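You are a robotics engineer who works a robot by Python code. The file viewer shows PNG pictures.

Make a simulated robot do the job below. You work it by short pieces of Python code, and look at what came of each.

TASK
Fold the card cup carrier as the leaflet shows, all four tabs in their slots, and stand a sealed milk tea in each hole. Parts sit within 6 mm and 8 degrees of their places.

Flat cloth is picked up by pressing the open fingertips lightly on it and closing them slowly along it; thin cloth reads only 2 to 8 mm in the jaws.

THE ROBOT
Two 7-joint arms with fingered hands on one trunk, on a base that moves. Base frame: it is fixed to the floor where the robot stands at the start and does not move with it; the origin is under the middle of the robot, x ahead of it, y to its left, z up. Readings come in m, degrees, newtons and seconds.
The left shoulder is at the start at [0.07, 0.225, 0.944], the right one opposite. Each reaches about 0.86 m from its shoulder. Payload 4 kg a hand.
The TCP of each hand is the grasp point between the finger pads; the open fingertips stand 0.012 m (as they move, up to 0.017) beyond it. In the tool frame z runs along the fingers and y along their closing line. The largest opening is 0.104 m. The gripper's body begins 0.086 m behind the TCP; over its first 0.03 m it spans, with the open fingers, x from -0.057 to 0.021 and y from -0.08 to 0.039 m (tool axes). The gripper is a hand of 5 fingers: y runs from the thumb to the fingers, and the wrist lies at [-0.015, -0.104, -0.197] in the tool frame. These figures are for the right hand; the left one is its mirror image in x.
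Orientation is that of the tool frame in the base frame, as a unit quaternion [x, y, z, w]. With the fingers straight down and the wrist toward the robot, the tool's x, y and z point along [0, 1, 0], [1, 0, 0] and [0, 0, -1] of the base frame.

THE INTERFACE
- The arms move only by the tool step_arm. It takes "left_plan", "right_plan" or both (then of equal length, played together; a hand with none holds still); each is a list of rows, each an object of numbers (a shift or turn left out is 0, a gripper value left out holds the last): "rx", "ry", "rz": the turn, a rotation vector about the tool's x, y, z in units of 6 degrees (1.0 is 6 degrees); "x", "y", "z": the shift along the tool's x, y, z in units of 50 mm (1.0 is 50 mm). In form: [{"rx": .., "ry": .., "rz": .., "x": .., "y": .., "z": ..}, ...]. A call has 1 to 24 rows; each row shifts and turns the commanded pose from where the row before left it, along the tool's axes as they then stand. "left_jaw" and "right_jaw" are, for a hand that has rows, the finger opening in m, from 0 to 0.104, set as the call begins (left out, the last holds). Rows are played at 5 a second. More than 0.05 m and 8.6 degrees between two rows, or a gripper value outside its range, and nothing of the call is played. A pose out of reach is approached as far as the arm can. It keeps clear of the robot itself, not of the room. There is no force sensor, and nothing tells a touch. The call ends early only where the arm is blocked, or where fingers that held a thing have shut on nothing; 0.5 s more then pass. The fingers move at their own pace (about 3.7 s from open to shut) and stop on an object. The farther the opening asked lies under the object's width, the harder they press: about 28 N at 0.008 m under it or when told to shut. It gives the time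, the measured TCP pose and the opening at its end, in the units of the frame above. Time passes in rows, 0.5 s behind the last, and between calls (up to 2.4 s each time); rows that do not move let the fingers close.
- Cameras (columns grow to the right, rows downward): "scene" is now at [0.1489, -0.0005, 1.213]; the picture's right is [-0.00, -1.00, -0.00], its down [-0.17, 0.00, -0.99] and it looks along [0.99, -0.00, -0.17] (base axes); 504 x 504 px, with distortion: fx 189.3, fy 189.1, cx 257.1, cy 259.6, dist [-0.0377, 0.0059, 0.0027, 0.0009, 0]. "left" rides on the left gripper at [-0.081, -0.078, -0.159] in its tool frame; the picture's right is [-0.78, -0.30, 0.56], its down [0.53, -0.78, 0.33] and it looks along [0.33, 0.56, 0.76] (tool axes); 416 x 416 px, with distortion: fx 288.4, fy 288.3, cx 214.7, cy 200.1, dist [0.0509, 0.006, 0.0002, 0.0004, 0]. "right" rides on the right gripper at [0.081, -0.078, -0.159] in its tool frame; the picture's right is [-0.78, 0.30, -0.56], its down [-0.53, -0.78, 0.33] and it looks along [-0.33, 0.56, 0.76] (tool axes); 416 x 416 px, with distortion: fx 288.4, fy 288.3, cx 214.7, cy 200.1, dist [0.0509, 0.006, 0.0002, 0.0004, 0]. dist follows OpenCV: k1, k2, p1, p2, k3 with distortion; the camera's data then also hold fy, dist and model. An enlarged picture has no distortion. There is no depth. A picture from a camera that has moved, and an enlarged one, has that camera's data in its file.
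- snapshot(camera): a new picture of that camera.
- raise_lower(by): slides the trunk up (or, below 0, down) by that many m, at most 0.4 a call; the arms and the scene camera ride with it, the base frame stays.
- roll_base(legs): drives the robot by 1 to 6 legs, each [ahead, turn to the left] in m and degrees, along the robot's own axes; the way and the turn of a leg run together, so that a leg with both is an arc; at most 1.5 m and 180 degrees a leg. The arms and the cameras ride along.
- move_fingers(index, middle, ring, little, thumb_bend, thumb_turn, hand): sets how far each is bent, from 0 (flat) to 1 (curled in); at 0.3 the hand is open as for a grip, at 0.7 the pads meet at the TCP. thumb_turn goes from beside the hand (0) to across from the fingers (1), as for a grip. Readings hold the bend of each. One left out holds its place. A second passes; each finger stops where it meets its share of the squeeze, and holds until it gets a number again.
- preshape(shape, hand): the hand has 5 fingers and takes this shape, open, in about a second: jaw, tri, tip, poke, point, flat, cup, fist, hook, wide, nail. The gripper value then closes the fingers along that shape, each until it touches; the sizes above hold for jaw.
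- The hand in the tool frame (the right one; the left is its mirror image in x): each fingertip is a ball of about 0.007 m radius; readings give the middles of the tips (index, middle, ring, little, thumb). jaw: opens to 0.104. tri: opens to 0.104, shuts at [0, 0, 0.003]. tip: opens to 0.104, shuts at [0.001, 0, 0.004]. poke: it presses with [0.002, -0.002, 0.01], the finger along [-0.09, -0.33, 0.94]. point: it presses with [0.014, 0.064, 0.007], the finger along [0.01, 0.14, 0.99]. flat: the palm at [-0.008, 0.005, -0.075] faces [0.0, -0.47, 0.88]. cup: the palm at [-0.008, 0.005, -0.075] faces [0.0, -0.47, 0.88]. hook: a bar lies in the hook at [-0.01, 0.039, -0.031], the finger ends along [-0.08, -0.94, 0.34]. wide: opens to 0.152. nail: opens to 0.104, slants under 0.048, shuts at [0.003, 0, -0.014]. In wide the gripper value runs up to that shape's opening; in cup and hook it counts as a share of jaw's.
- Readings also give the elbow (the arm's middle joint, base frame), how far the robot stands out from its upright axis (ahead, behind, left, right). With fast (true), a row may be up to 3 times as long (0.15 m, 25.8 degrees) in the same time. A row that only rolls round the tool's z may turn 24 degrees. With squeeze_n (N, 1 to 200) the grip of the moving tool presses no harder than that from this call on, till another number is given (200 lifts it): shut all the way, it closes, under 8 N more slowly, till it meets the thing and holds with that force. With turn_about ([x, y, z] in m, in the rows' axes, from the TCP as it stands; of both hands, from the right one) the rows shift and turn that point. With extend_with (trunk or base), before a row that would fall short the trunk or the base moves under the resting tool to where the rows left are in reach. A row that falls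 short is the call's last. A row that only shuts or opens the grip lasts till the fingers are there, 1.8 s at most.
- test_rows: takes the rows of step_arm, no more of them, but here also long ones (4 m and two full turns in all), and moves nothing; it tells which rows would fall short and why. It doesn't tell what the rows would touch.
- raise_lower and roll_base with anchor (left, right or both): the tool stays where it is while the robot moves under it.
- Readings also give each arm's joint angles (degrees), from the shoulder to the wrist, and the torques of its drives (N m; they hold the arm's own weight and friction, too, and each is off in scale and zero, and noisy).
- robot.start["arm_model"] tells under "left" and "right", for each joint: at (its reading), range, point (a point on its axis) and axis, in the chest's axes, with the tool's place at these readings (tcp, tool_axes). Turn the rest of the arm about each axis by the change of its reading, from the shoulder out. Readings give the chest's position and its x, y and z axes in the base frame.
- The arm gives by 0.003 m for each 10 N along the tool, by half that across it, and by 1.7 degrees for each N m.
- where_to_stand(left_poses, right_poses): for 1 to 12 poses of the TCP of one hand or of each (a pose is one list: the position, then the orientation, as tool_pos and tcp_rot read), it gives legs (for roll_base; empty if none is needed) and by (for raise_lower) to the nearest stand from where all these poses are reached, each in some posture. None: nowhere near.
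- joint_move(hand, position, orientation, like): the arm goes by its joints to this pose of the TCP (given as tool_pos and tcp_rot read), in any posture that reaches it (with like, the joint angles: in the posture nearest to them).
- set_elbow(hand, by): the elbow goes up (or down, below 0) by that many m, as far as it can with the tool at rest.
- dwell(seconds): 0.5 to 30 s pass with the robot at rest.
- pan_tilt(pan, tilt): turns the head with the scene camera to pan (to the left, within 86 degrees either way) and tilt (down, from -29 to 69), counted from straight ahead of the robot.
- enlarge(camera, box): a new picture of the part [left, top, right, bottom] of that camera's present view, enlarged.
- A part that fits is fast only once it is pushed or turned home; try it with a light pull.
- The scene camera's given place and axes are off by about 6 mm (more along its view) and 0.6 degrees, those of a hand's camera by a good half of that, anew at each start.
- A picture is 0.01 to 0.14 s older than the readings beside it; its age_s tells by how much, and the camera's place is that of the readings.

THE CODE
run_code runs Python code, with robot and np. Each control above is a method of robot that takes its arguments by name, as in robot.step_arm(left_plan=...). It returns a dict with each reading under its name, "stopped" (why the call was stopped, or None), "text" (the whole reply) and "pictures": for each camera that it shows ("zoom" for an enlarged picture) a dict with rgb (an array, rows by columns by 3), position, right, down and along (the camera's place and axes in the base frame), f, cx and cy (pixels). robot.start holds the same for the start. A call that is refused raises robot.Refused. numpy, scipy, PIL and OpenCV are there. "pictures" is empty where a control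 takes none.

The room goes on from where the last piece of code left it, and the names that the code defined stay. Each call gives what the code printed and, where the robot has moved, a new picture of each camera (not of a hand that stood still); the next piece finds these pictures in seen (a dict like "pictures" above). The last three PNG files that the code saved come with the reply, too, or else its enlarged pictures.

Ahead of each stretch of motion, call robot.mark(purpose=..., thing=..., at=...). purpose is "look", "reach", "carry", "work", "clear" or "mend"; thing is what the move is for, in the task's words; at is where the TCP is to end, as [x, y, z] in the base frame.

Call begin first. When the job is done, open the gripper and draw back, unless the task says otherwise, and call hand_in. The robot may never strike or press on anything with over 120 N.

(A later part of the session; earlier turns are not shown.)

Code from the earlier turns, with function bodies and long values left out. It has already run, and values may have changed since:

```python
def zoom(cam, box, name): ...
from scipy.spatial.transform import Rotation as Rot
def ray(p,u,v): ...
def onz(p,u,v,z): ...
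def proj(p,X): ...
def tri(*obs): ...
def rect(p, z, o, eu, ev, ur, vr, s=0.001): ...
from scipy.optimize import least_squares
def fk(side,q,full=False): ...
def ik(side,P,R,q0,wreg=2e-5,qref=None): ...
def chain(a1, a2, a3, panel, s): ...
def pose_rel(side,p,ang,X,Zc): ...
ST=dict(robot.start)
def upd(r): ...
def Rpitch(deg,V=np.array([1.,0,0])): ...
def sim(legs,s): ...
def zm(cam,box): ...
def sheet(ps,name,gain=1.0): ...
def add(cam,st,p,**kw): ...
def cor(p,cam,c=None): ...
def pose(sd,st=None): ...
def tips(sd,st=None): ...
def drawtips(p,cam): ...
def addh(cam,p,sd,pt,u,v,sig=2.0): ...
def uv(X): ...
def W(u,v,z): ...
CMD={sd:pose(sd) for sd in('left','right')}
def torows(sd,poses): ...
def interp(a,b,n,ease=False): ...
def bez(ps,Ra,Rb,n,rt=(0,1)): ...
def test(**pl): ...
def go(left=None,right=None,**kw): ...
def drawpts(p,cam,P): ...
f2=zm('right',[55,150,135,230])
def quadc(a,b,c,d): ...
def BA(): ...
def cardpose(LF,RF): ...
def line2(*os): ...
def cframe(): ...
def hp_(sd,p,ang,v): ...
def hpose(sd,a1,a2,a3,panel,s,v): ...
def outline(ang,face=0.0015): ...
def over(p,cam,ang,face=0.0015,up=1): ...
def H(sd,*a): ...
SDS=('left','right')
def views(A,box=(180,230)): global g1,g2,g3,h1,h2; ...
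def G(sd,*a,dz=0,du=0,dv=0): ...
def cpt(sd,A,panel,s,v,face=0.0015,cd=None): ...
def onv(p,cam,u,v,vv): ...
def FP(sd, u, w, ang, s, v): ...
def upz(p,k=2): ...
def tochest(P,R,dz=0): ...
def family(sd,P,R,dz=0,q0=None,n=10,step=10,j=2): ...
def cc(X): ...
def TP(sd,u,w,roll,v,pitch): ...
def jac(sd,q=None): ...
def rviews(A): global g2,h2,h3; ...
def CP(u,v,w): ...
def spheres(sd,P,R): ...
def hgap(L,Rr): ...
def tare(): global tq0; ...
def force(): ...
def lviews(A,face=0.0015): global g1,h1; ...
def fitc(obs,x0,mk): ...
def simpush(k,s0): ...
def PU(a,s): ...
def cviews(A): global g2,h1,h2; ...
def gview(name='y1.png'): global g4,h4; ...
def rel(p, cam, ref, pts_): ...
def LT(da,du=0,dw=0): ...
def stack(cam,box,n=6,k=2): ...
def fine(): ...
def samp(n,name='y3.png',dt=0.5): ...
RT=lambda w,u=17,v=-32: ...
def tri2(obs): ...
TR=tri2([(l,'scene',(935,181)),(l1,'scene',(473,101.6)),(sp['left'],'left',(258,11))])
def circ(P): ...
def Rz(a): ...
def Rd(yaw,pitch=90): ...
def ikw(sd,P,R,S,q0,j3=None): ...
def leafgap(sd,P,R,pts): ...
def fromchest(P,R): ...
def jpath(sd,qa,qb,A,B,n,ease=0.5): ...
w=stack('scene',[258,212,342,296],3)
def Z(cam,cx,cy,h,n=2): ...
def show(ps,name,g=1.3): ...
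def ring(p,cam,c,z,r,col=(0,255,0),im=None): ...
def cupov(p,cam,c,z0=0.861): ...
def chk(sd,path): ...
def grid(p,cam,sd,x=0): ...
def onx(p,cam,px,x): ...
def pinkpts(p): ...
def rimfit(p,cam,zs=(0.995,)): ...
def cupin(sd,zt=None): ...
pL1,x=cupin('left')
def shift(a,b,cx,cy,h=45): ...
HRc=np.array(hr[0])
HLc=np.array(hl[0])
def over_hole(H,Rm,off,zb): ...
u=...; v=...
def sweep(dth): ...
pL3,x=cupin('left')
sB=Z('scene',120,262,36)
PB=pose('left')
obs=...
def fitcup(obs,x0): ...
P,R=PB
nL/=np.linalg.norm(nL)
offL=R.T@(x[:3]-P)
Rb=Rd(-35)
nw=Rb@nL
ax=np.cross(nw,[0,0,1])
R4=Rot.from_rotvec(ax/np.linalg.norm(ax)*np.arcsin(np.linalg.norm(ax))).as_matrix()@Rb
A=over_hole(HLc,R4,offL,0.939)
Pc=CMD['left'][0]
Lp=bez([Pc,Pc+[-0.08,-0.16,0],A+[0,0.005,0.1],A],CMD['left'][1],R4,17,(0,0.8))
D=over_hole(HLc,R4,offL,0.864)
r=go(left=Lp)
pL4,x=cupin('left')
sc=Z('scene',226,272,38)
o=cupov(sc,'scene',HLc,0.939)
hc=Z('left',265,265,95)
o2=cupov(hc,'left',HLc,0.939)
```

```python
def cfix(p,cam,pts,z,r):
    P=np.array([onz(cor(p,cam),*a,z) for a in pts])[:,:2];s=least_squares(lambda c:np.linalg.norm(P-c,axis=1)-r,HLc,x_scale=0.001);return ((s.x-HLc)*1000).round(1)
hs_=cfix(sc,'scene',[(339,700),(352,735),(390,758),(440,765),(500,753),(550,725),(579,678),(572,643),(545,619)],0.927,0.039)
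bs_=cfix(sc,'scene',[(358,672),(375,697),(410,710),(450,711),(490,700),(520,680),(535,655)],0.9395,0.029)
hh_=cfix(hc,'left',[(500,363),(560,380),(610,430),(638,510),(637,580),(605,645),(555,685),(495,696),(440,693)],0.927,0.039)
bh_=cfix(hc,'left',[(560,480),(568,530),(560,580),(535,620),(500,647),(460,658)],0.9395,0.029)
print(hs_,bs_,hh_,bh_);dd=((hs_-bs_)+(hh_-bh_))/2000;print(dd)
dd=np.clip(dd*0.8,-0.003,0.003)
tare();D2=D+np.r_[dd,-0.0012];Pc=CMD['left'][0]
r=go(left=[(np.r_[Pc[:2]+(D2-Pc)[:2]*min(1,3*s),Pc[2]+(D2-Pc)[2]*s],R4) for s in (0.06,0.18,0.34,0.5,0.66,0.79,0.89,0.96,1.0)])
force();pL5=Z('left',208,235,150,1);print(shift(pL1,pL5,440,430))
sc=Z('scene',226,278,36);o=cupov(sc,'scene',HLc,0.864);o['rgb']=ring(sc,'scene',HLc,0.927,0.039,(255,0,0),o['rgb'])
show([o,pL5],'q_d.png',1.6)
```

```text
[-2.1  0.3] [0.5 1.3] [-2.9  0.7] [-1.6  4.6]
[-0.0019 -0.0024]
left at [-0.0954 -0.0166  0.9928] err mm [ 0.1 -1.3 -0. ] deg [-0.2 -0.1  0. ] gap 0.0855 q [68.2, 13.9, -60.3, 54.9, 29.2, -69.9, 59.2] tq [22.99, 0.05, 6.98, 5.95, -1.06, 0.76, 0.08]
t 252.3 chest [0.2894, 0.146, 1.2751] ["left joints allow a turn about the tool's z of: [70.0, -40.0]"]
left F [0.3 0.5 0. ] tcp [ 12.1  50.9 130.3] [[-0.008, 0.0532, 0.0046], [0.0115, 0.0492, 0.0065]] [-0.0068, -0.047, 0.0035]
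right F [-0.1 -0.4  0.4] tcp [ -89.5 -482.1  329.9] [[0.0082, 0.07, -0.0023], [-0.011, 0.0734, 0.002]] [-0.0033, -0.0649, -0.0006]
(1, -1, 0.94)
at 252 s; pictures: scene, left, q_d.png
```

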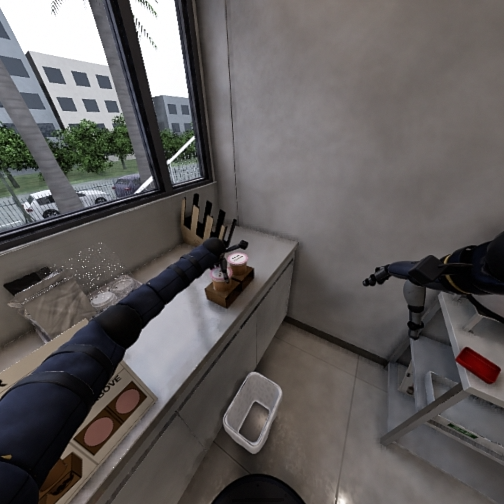

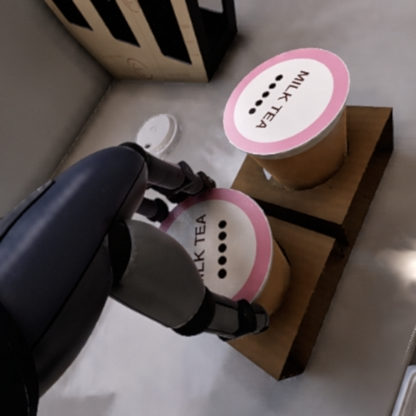

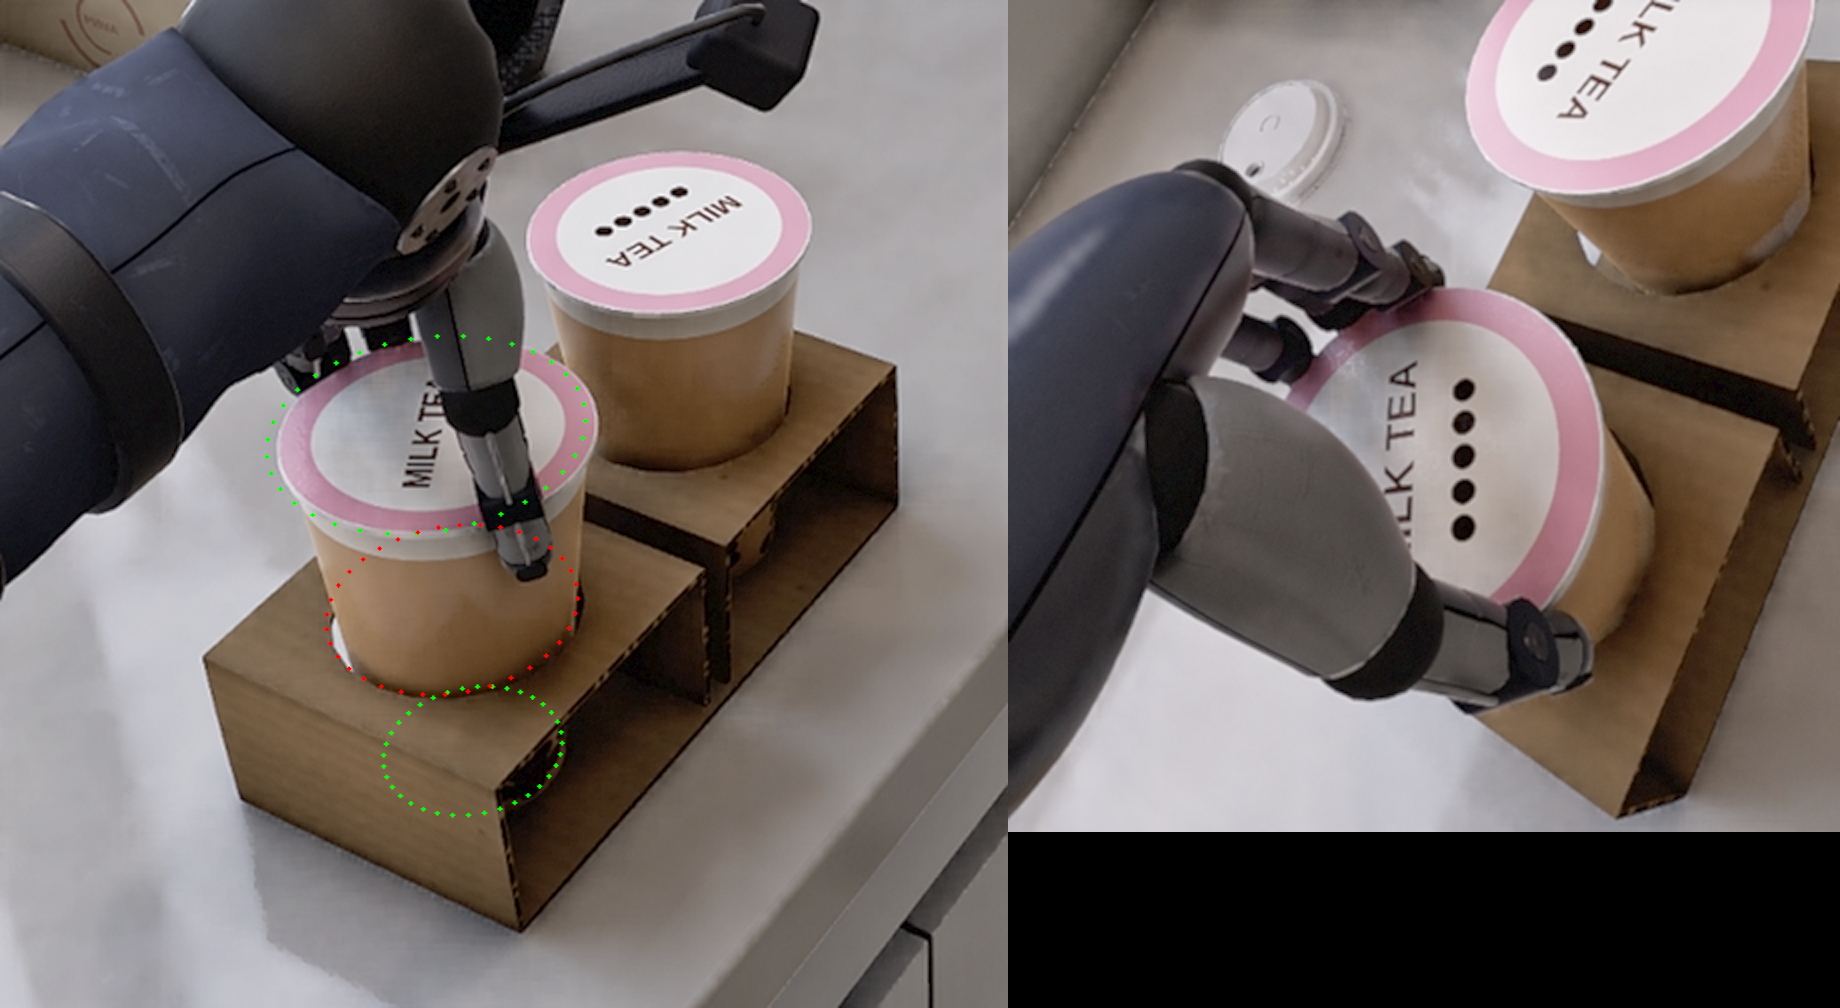

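```python
D3=D2-[0,0,0.003]
r=go(left=[(D2-[0,0,0.0018],R4),(D3,R4)]);force()
E=(np.array([0.62,-0.26,1.21]),Rd(-45))
Lp=bez([D3,D3+[0,0,0.12],D3+[-0.04,0.02,0.21],E[0]],R4,E[1],14,(0.25,1));chk('left',Lp);print(hgap(Lp[-1],CMD['right']))
t=robot.test_rows(left_plan=torows('left',Lp))['text'];print(t[:30])
robot.mark(purpose='clear',thing='second sealed milk tea',at=E[0].tolist())
r=upd(robot.move_fingers(index=0.22,middle=0.22,ring=0.22,thumb_bend=0.22,hand='left'));print(ST['left_bend'],ST['left_fingertips'],ST['left_finger_gap'])
if ST['left_finger_gap']>0.108 and t.startswith('every row'): r=go(left=Lp)
f1=Z('scene',229,279,34,3)
u,v=proj(cor(r['pictures']['left'],'left'),np.array([np.r_[(HLc+HRc)/2,0.92]]))[0];f2=Z('left',min(u,416-90),v,90,3)
show([f1,f2],'r_a.png',1.6)
```

```text
left at [-0.0954 -0.0153  0.9916] err mm [0.1 0.  1.8] deg [-0.3 -0.1  0. ] gap 0.0855 q [68.1, 13.8, -60.3, 54.5, 29.1, -69.5, 59.2] tq [22.67, -0.54, 6.73, 5.1, -0.96, 0.78, -0.02]
t 252.9 chest [0.2892, 0.1464, 1.2751] ["left joints allow a turn about the tool's z of: [70.0, -40.0]"]
left F [-0.1  0.5  1.2] tcp [ 12.1  52.3 129.1] [[-0.008, 0.0532, 0.0046], [0.0115, 0.0492, 0.0065]] [-0.0068, -0.047, 0.0035]
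right F [-0.3 -0.5  0.7] tcp [ -89.8 -482.3  330.1] [[0.0082, 0.07, -0.0023], [-0.011, 0.0734, 0.002]] [-0.0033, -0.0649, -0.0006]
left [(89, 15), (91, 15), (93, 15), (95, 15), (98, 15), (100, 15), (101, 15), (102, 15), (103, 15), (105, 15), (107, 15), (115, 15), (126, 15), (135, 15)] [  89.   19.  -65.  106.   55. -114.   81.] 0.0
(146, (0, 0))
every row is in reach
left fin
[0.22, 0.22, 0.22, 0.96, 0.27, 0.99] [[-0.0079, 0.0694, -0.0021], [0.0111, 0.0718, 0.0013], [0.029, 0.0712, -0.0042], [0.0358, -0.0083, -0.0622], [0.0028, -0.0653, -0.0013]] 0.1207
left at [-0.2476 -0.2247  1.2103] err mm [-0.1 -2.5  0.3] deg [-0.3  0.1 -0.2] gap 0.1206 q [96.4, 21.4, -73.2, 106.3, 62.5, -107.7, 85.7] tq [14.16, -0.57, 7.75, -0.39, -0.85, -0.03, 0.01]
t 257.6 chest [0.2885, 0.1457, 1.2736] ["left joints allow a turn about the tool's z of: [180.0, -120.0]"]
Traceback (most recent call last):
  File "code148", line 10, in <module>
    u,v=proj(cor(r['pictures']['left'],'left'),np.array([np.r_[(HLc+HRc)/2,0.92]]))[0];f2=Z('left',min(u,416-90),v,90,3)
                 ~~~~~~~~~~~~~^^^^^^^^
KeyError: 'left'
at 258 s; pictures: scene, left, 639_zoom.png, 640_zoom.png, 641_zoom.png
```

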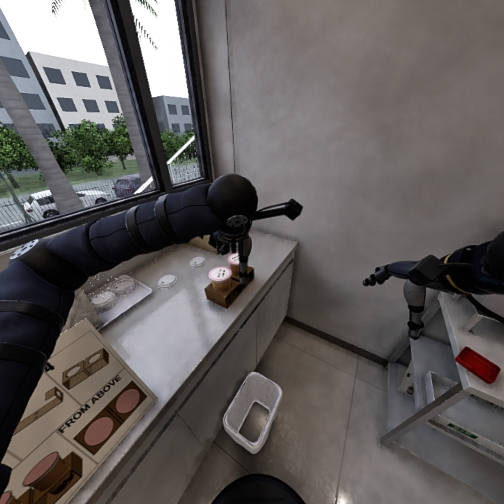

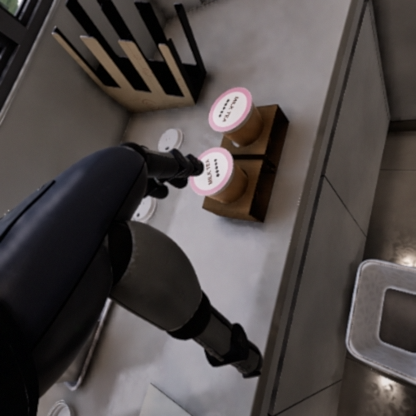

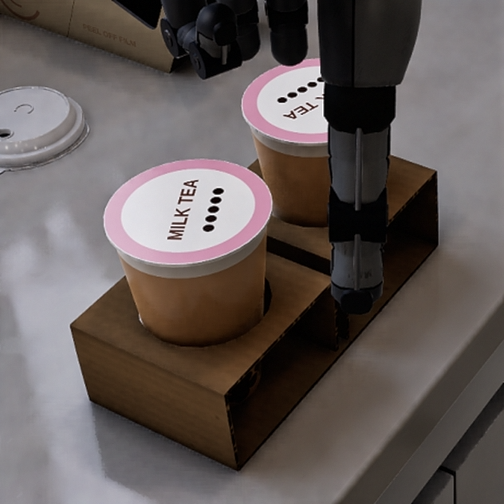

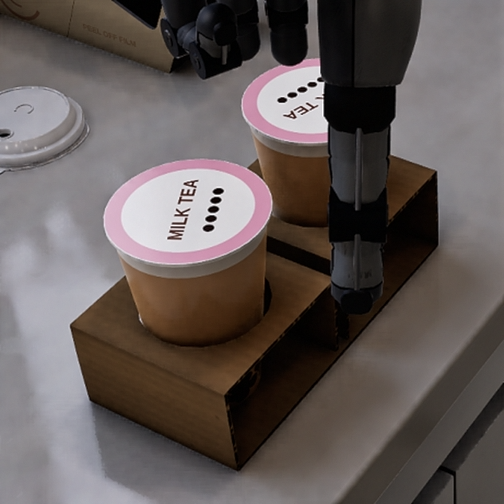

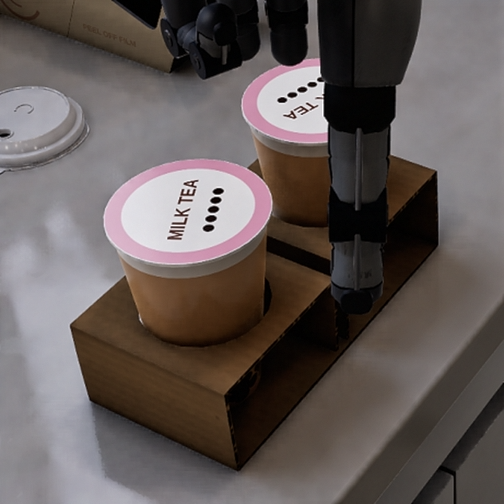

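```python
f2=Z('left',240,155,72,4)
f3=Z('left',268,165,20,8);f4=Z('scene',240,287,12,8)
def br(p,m): return dict(rgb=np.clip(255*(np.clip(p['rgb'],0,255)/m)**(1/1.6),0,255))
show([f2],'r_b.png',1.8);show([br(f3,90)],'r_c.png',1);show([br(f4,80)],'r_d.png',1)
q=cor(seen['scene'],'scene');print(proj(q,np.array([TR[0]])))
```

```text
[[ 85.1886 317.5609]]
at 258 s; pictures: r_b.png, r_c.png, r_d.png
```

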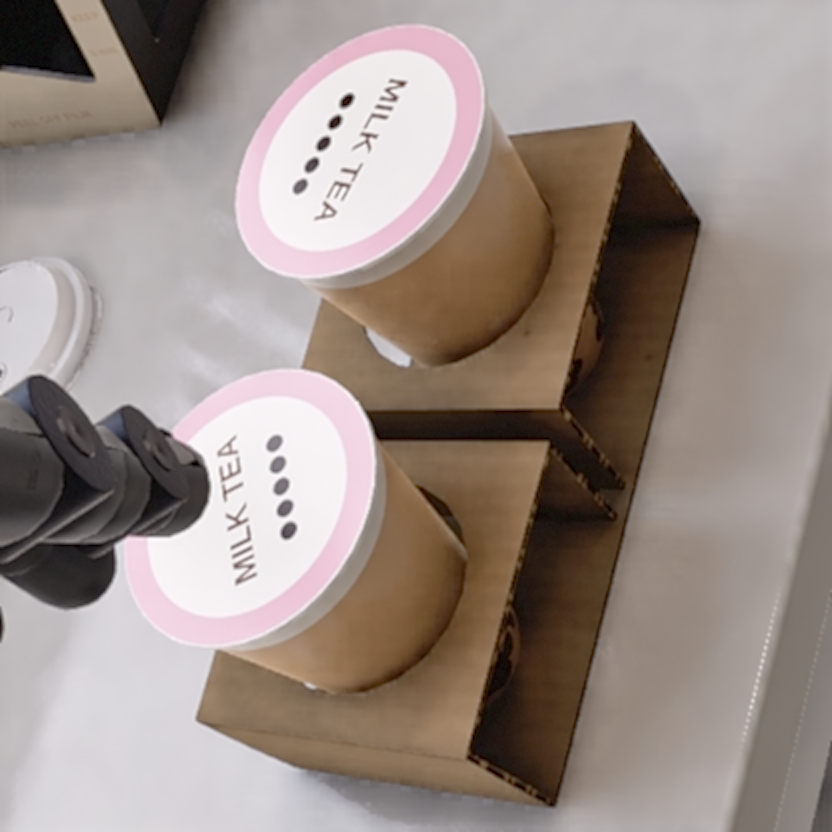

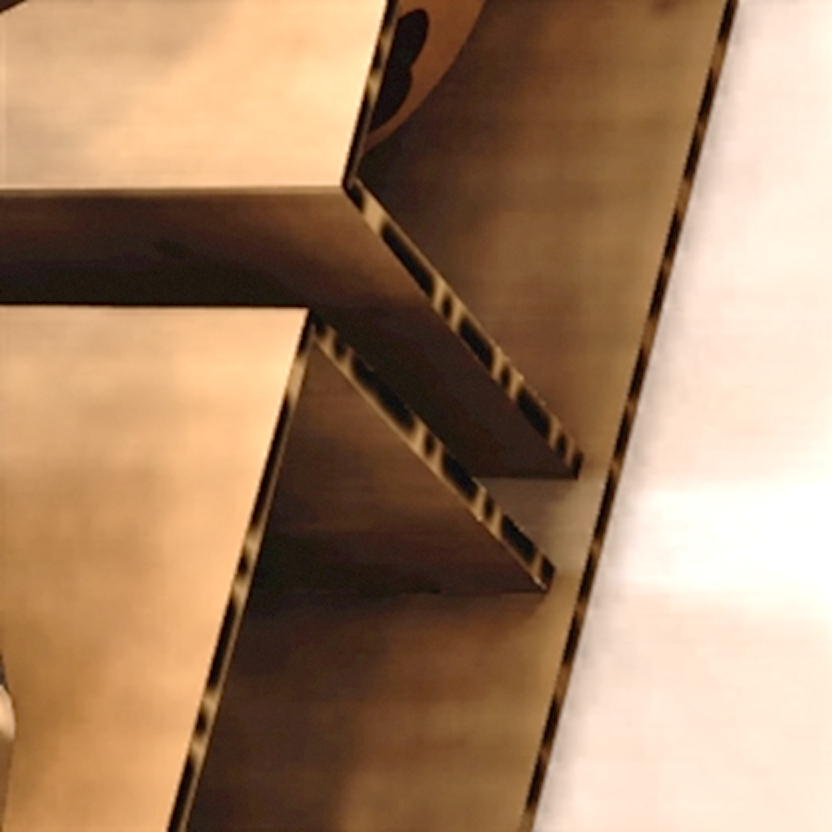

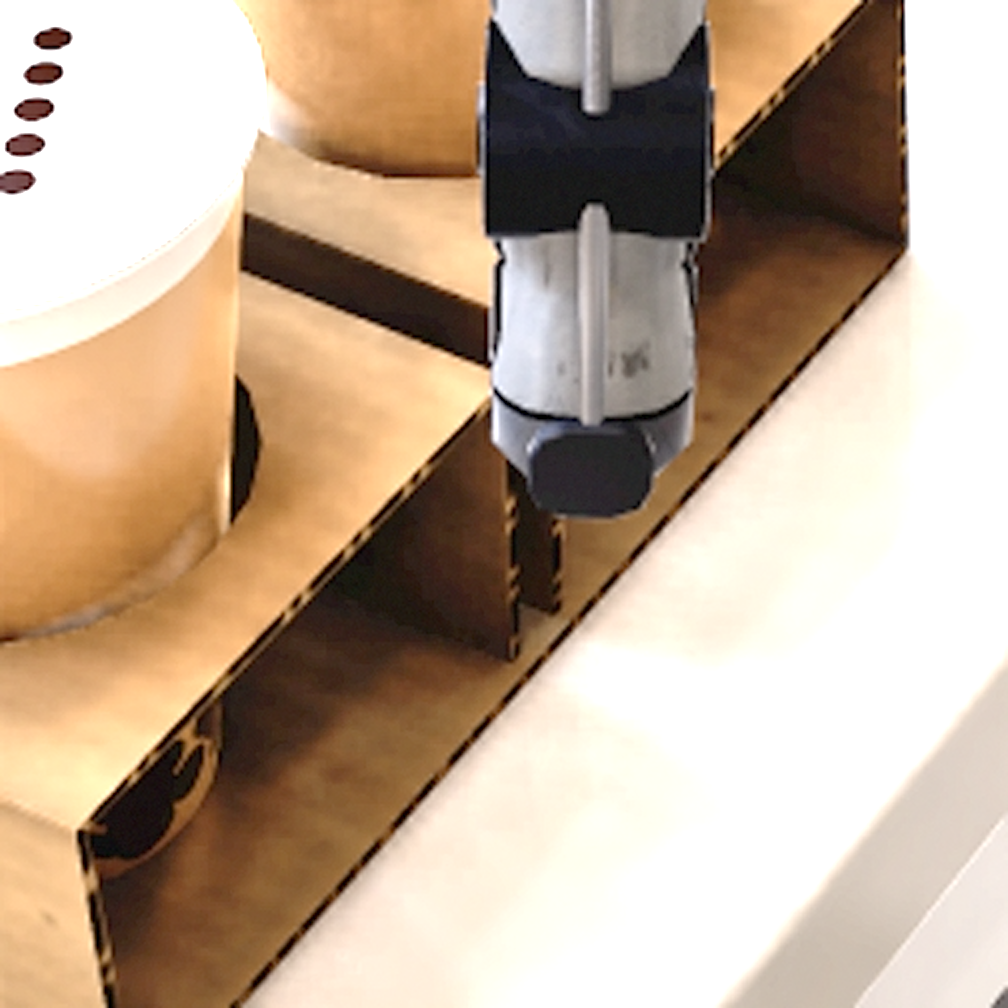

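```python
q=cor(f2,'left')
a_,b_=onz(q,555,806,0.8615),onz(q,701,222,0.8615);U2=(b_-a_)/np.linalg.norm(b_-a_);V2=np.cross([0,0,1],U2);O2=(a_+b_)/2+0.056*V2;print('base length',np.linalg.norm(b_-a_))
loc=lambda X:(np.array([(X[:2]-O2[:2])@U2[:2],(X[:2]-O2[:2])@V2[:2]])*1000).round(1)
for k,px in dict(Lfl=(469,758),Lfr=(548,441),Lbl=(197,719),Rfl=(560,409),Rfr=(633,121)).items(): print(k,loc(onz(q,*px,0.927)))
rimR=[(236,205),(248,150),(290,85),(350,40),(415,25),(465,45),(485,100),(472,165),(430,225),(370,266),(310,280),(260,262)]
rimL=[(125,570),(140,615),(175,641),(215,646),(270,630),(325,585),(365,520),(377,455),(360,400),(320,372),(270,370),(215,392)]
for nm,rm,bt in(('R',rimR,[(597,300),(604,325),(600,355),(585,380),(570,392)]),('L',rimL,[(513,607),(520,630),(517,662),(503,690),(488,704)])):
    c=circ([onz(q,*p,0.9985) for p in rm]);P=np.array([onz(q,*p,0.864) for p in bt])[:,:2];s=least_squares(lambda x:np.linalg.norm(P-x,axis=1)-0.029,c[0],x_scale=0.001)
    print(nm,'rim',loc(c[0]),c[1:],'foot',loc(s.x))
q=cor(f1,'scene');a_,b_=onz(q,476,941,0.8615),onz(q,878,489,0.8615);U2=(b_-a_)/np.linalg.norm(b_-a_);V2=np.cross([0,0,1],U2);O2=(a_+b_)/2+0.056*V2
print(np.linalg.norm(b_-a_),loc(circ([onz(q,*p,0.9985) for p in[(207,440),(235,375),(305,332),(400,317),(485,333),(535,372),(545,410),(515,468),(440,515),(345,533),(260,515),(218,478)]])[0]))
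```

```text
base length 0.22777716736761658
Lfl [-116.9  -57.9]
Lfr [ -7.9 -56.3]
Lbl [-116.7   54. ]
Rfl [  3.7 -57.6]
Rfr [112.7 -56.5]
R rim [59.9 -2.6] (np.float64(0.0472), np.float64(1.0)) foot [62.5 -0.9]
L rim [-64.4  -0.6] (np.float64(0.0469), np.float64(0.8)) foot [-62.9   0.5]
0.2298242232936144 [-66.6  -0.2]
at 258 s; pictures: none, as the robot has not moved
```

```python
q=cor(w,'scene')
a_,b_=onz(q,174,717,0.861),onz(q,882,713,0.861);U2=(b_-a_)/np.linalg.norm(b_-a_);V2=np.cross([0,0,1],U2);O2=(a_+b_)/2+0.056*V2;print('head-on base',np.linalg.norm(b_-a_))
def onfront(q,px):
    o,d=ray(q,*px);X=o+d*((a_-o)@V2)/(d@V2);return loc(X)[0],round(X[2],4)
for k,px in dict(Lfl=(177,566),Lfr=(537,565),Rfl=(576,564),Rfr=(935,560)).items(): print(k,onfront(q,px))
for z in (0.9255,0.927): print(z,loc(circ([onz(q,*p,z) for p in[(214,440),(226,412),(273,384),(325,377),(380,385),(432,412),(456,454),(449,491),(410,519),(345,528),(285,517),(234,485)]])[0]),loc(circ([onz(q,*p,z) for p in[(587,432),(598,403),(640,380),(690,374),(755,387),(810,416),(836,458),(829,493),(790,518),(735,525),(665,510),(610,478)]])[0]))
f5=Z('scene',222,290,19,6);f6=Z('left',238,190,38,6)
show([br(f5,150)],'r_e.png',1);show([br(f6,150)],'r_f.png',1)
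```

```text
head-on base 0.2301584920719801
Lfl (np.float64(-117.8), np.float64(0.9264))
Lfr (np.float64(-7.8), np.float64(0.926))
Rfl (np.float64(4.1), np.float64(0.9264))
Rfr (np.float64(113.7), np.float64(0.9272))
0.9255 [-62.    1.5] [60.1  2.3]
0.927 [-62.4  -0.3] [59.3  0.3]
at 258 s; pictures: r_e.png, r_f.png
```

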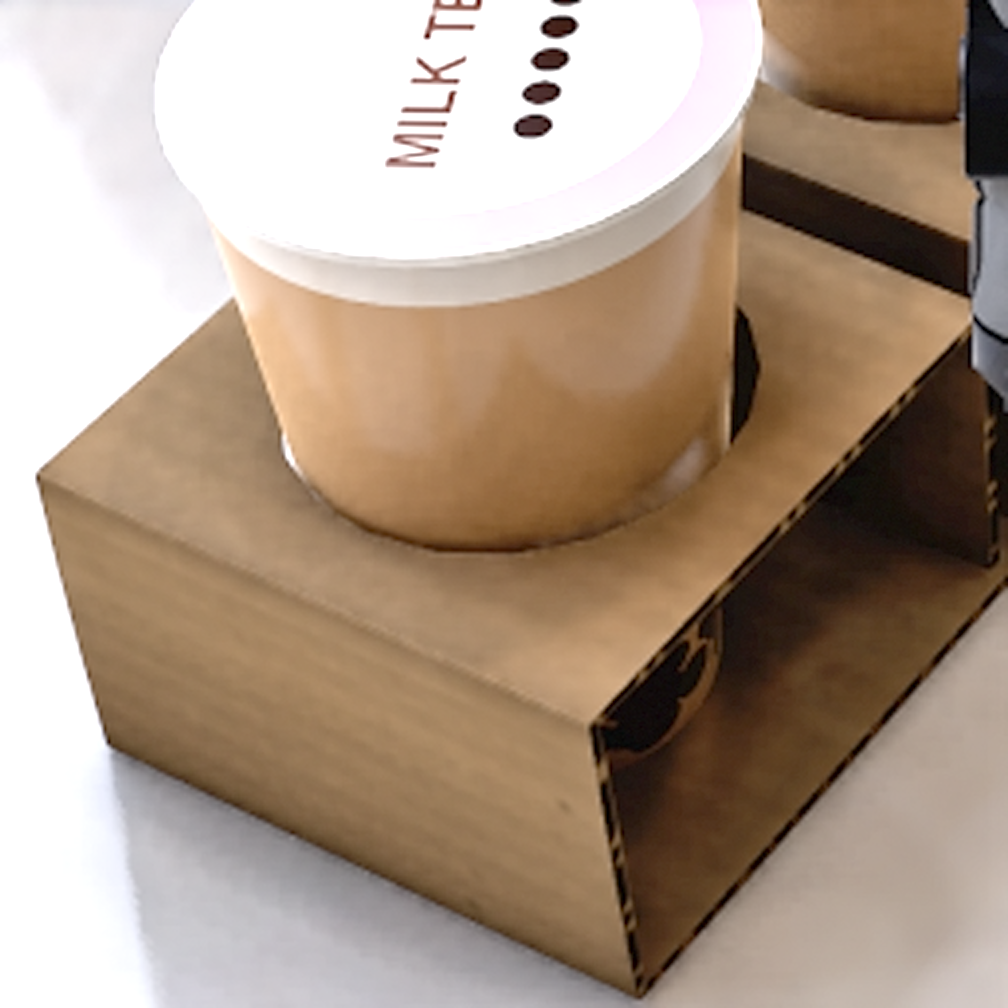

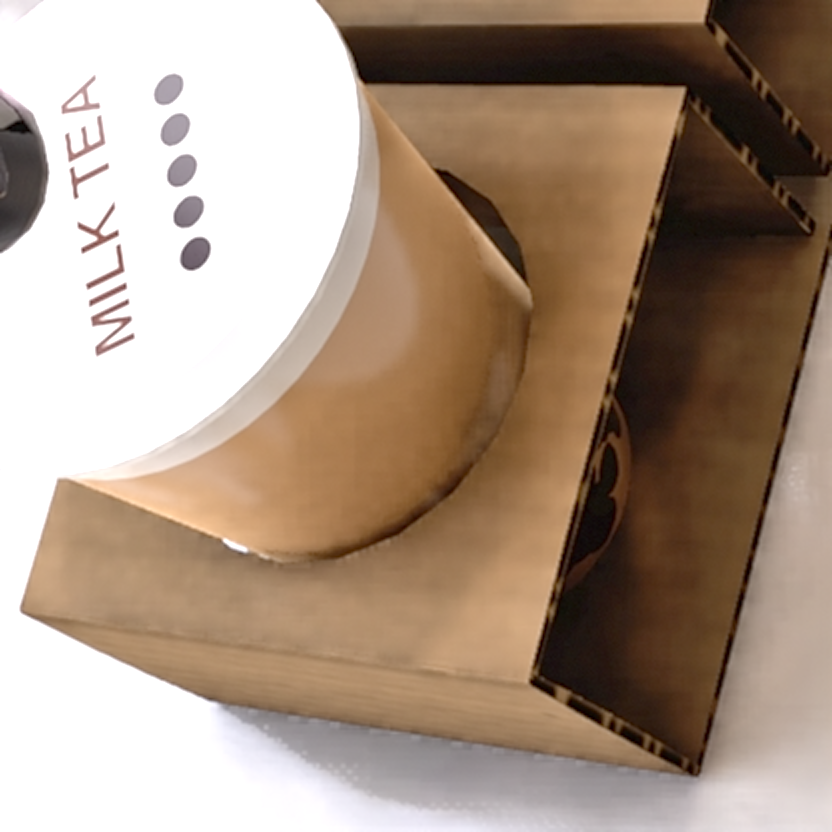

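Request:
hand_in()

```text
Handed in.
```

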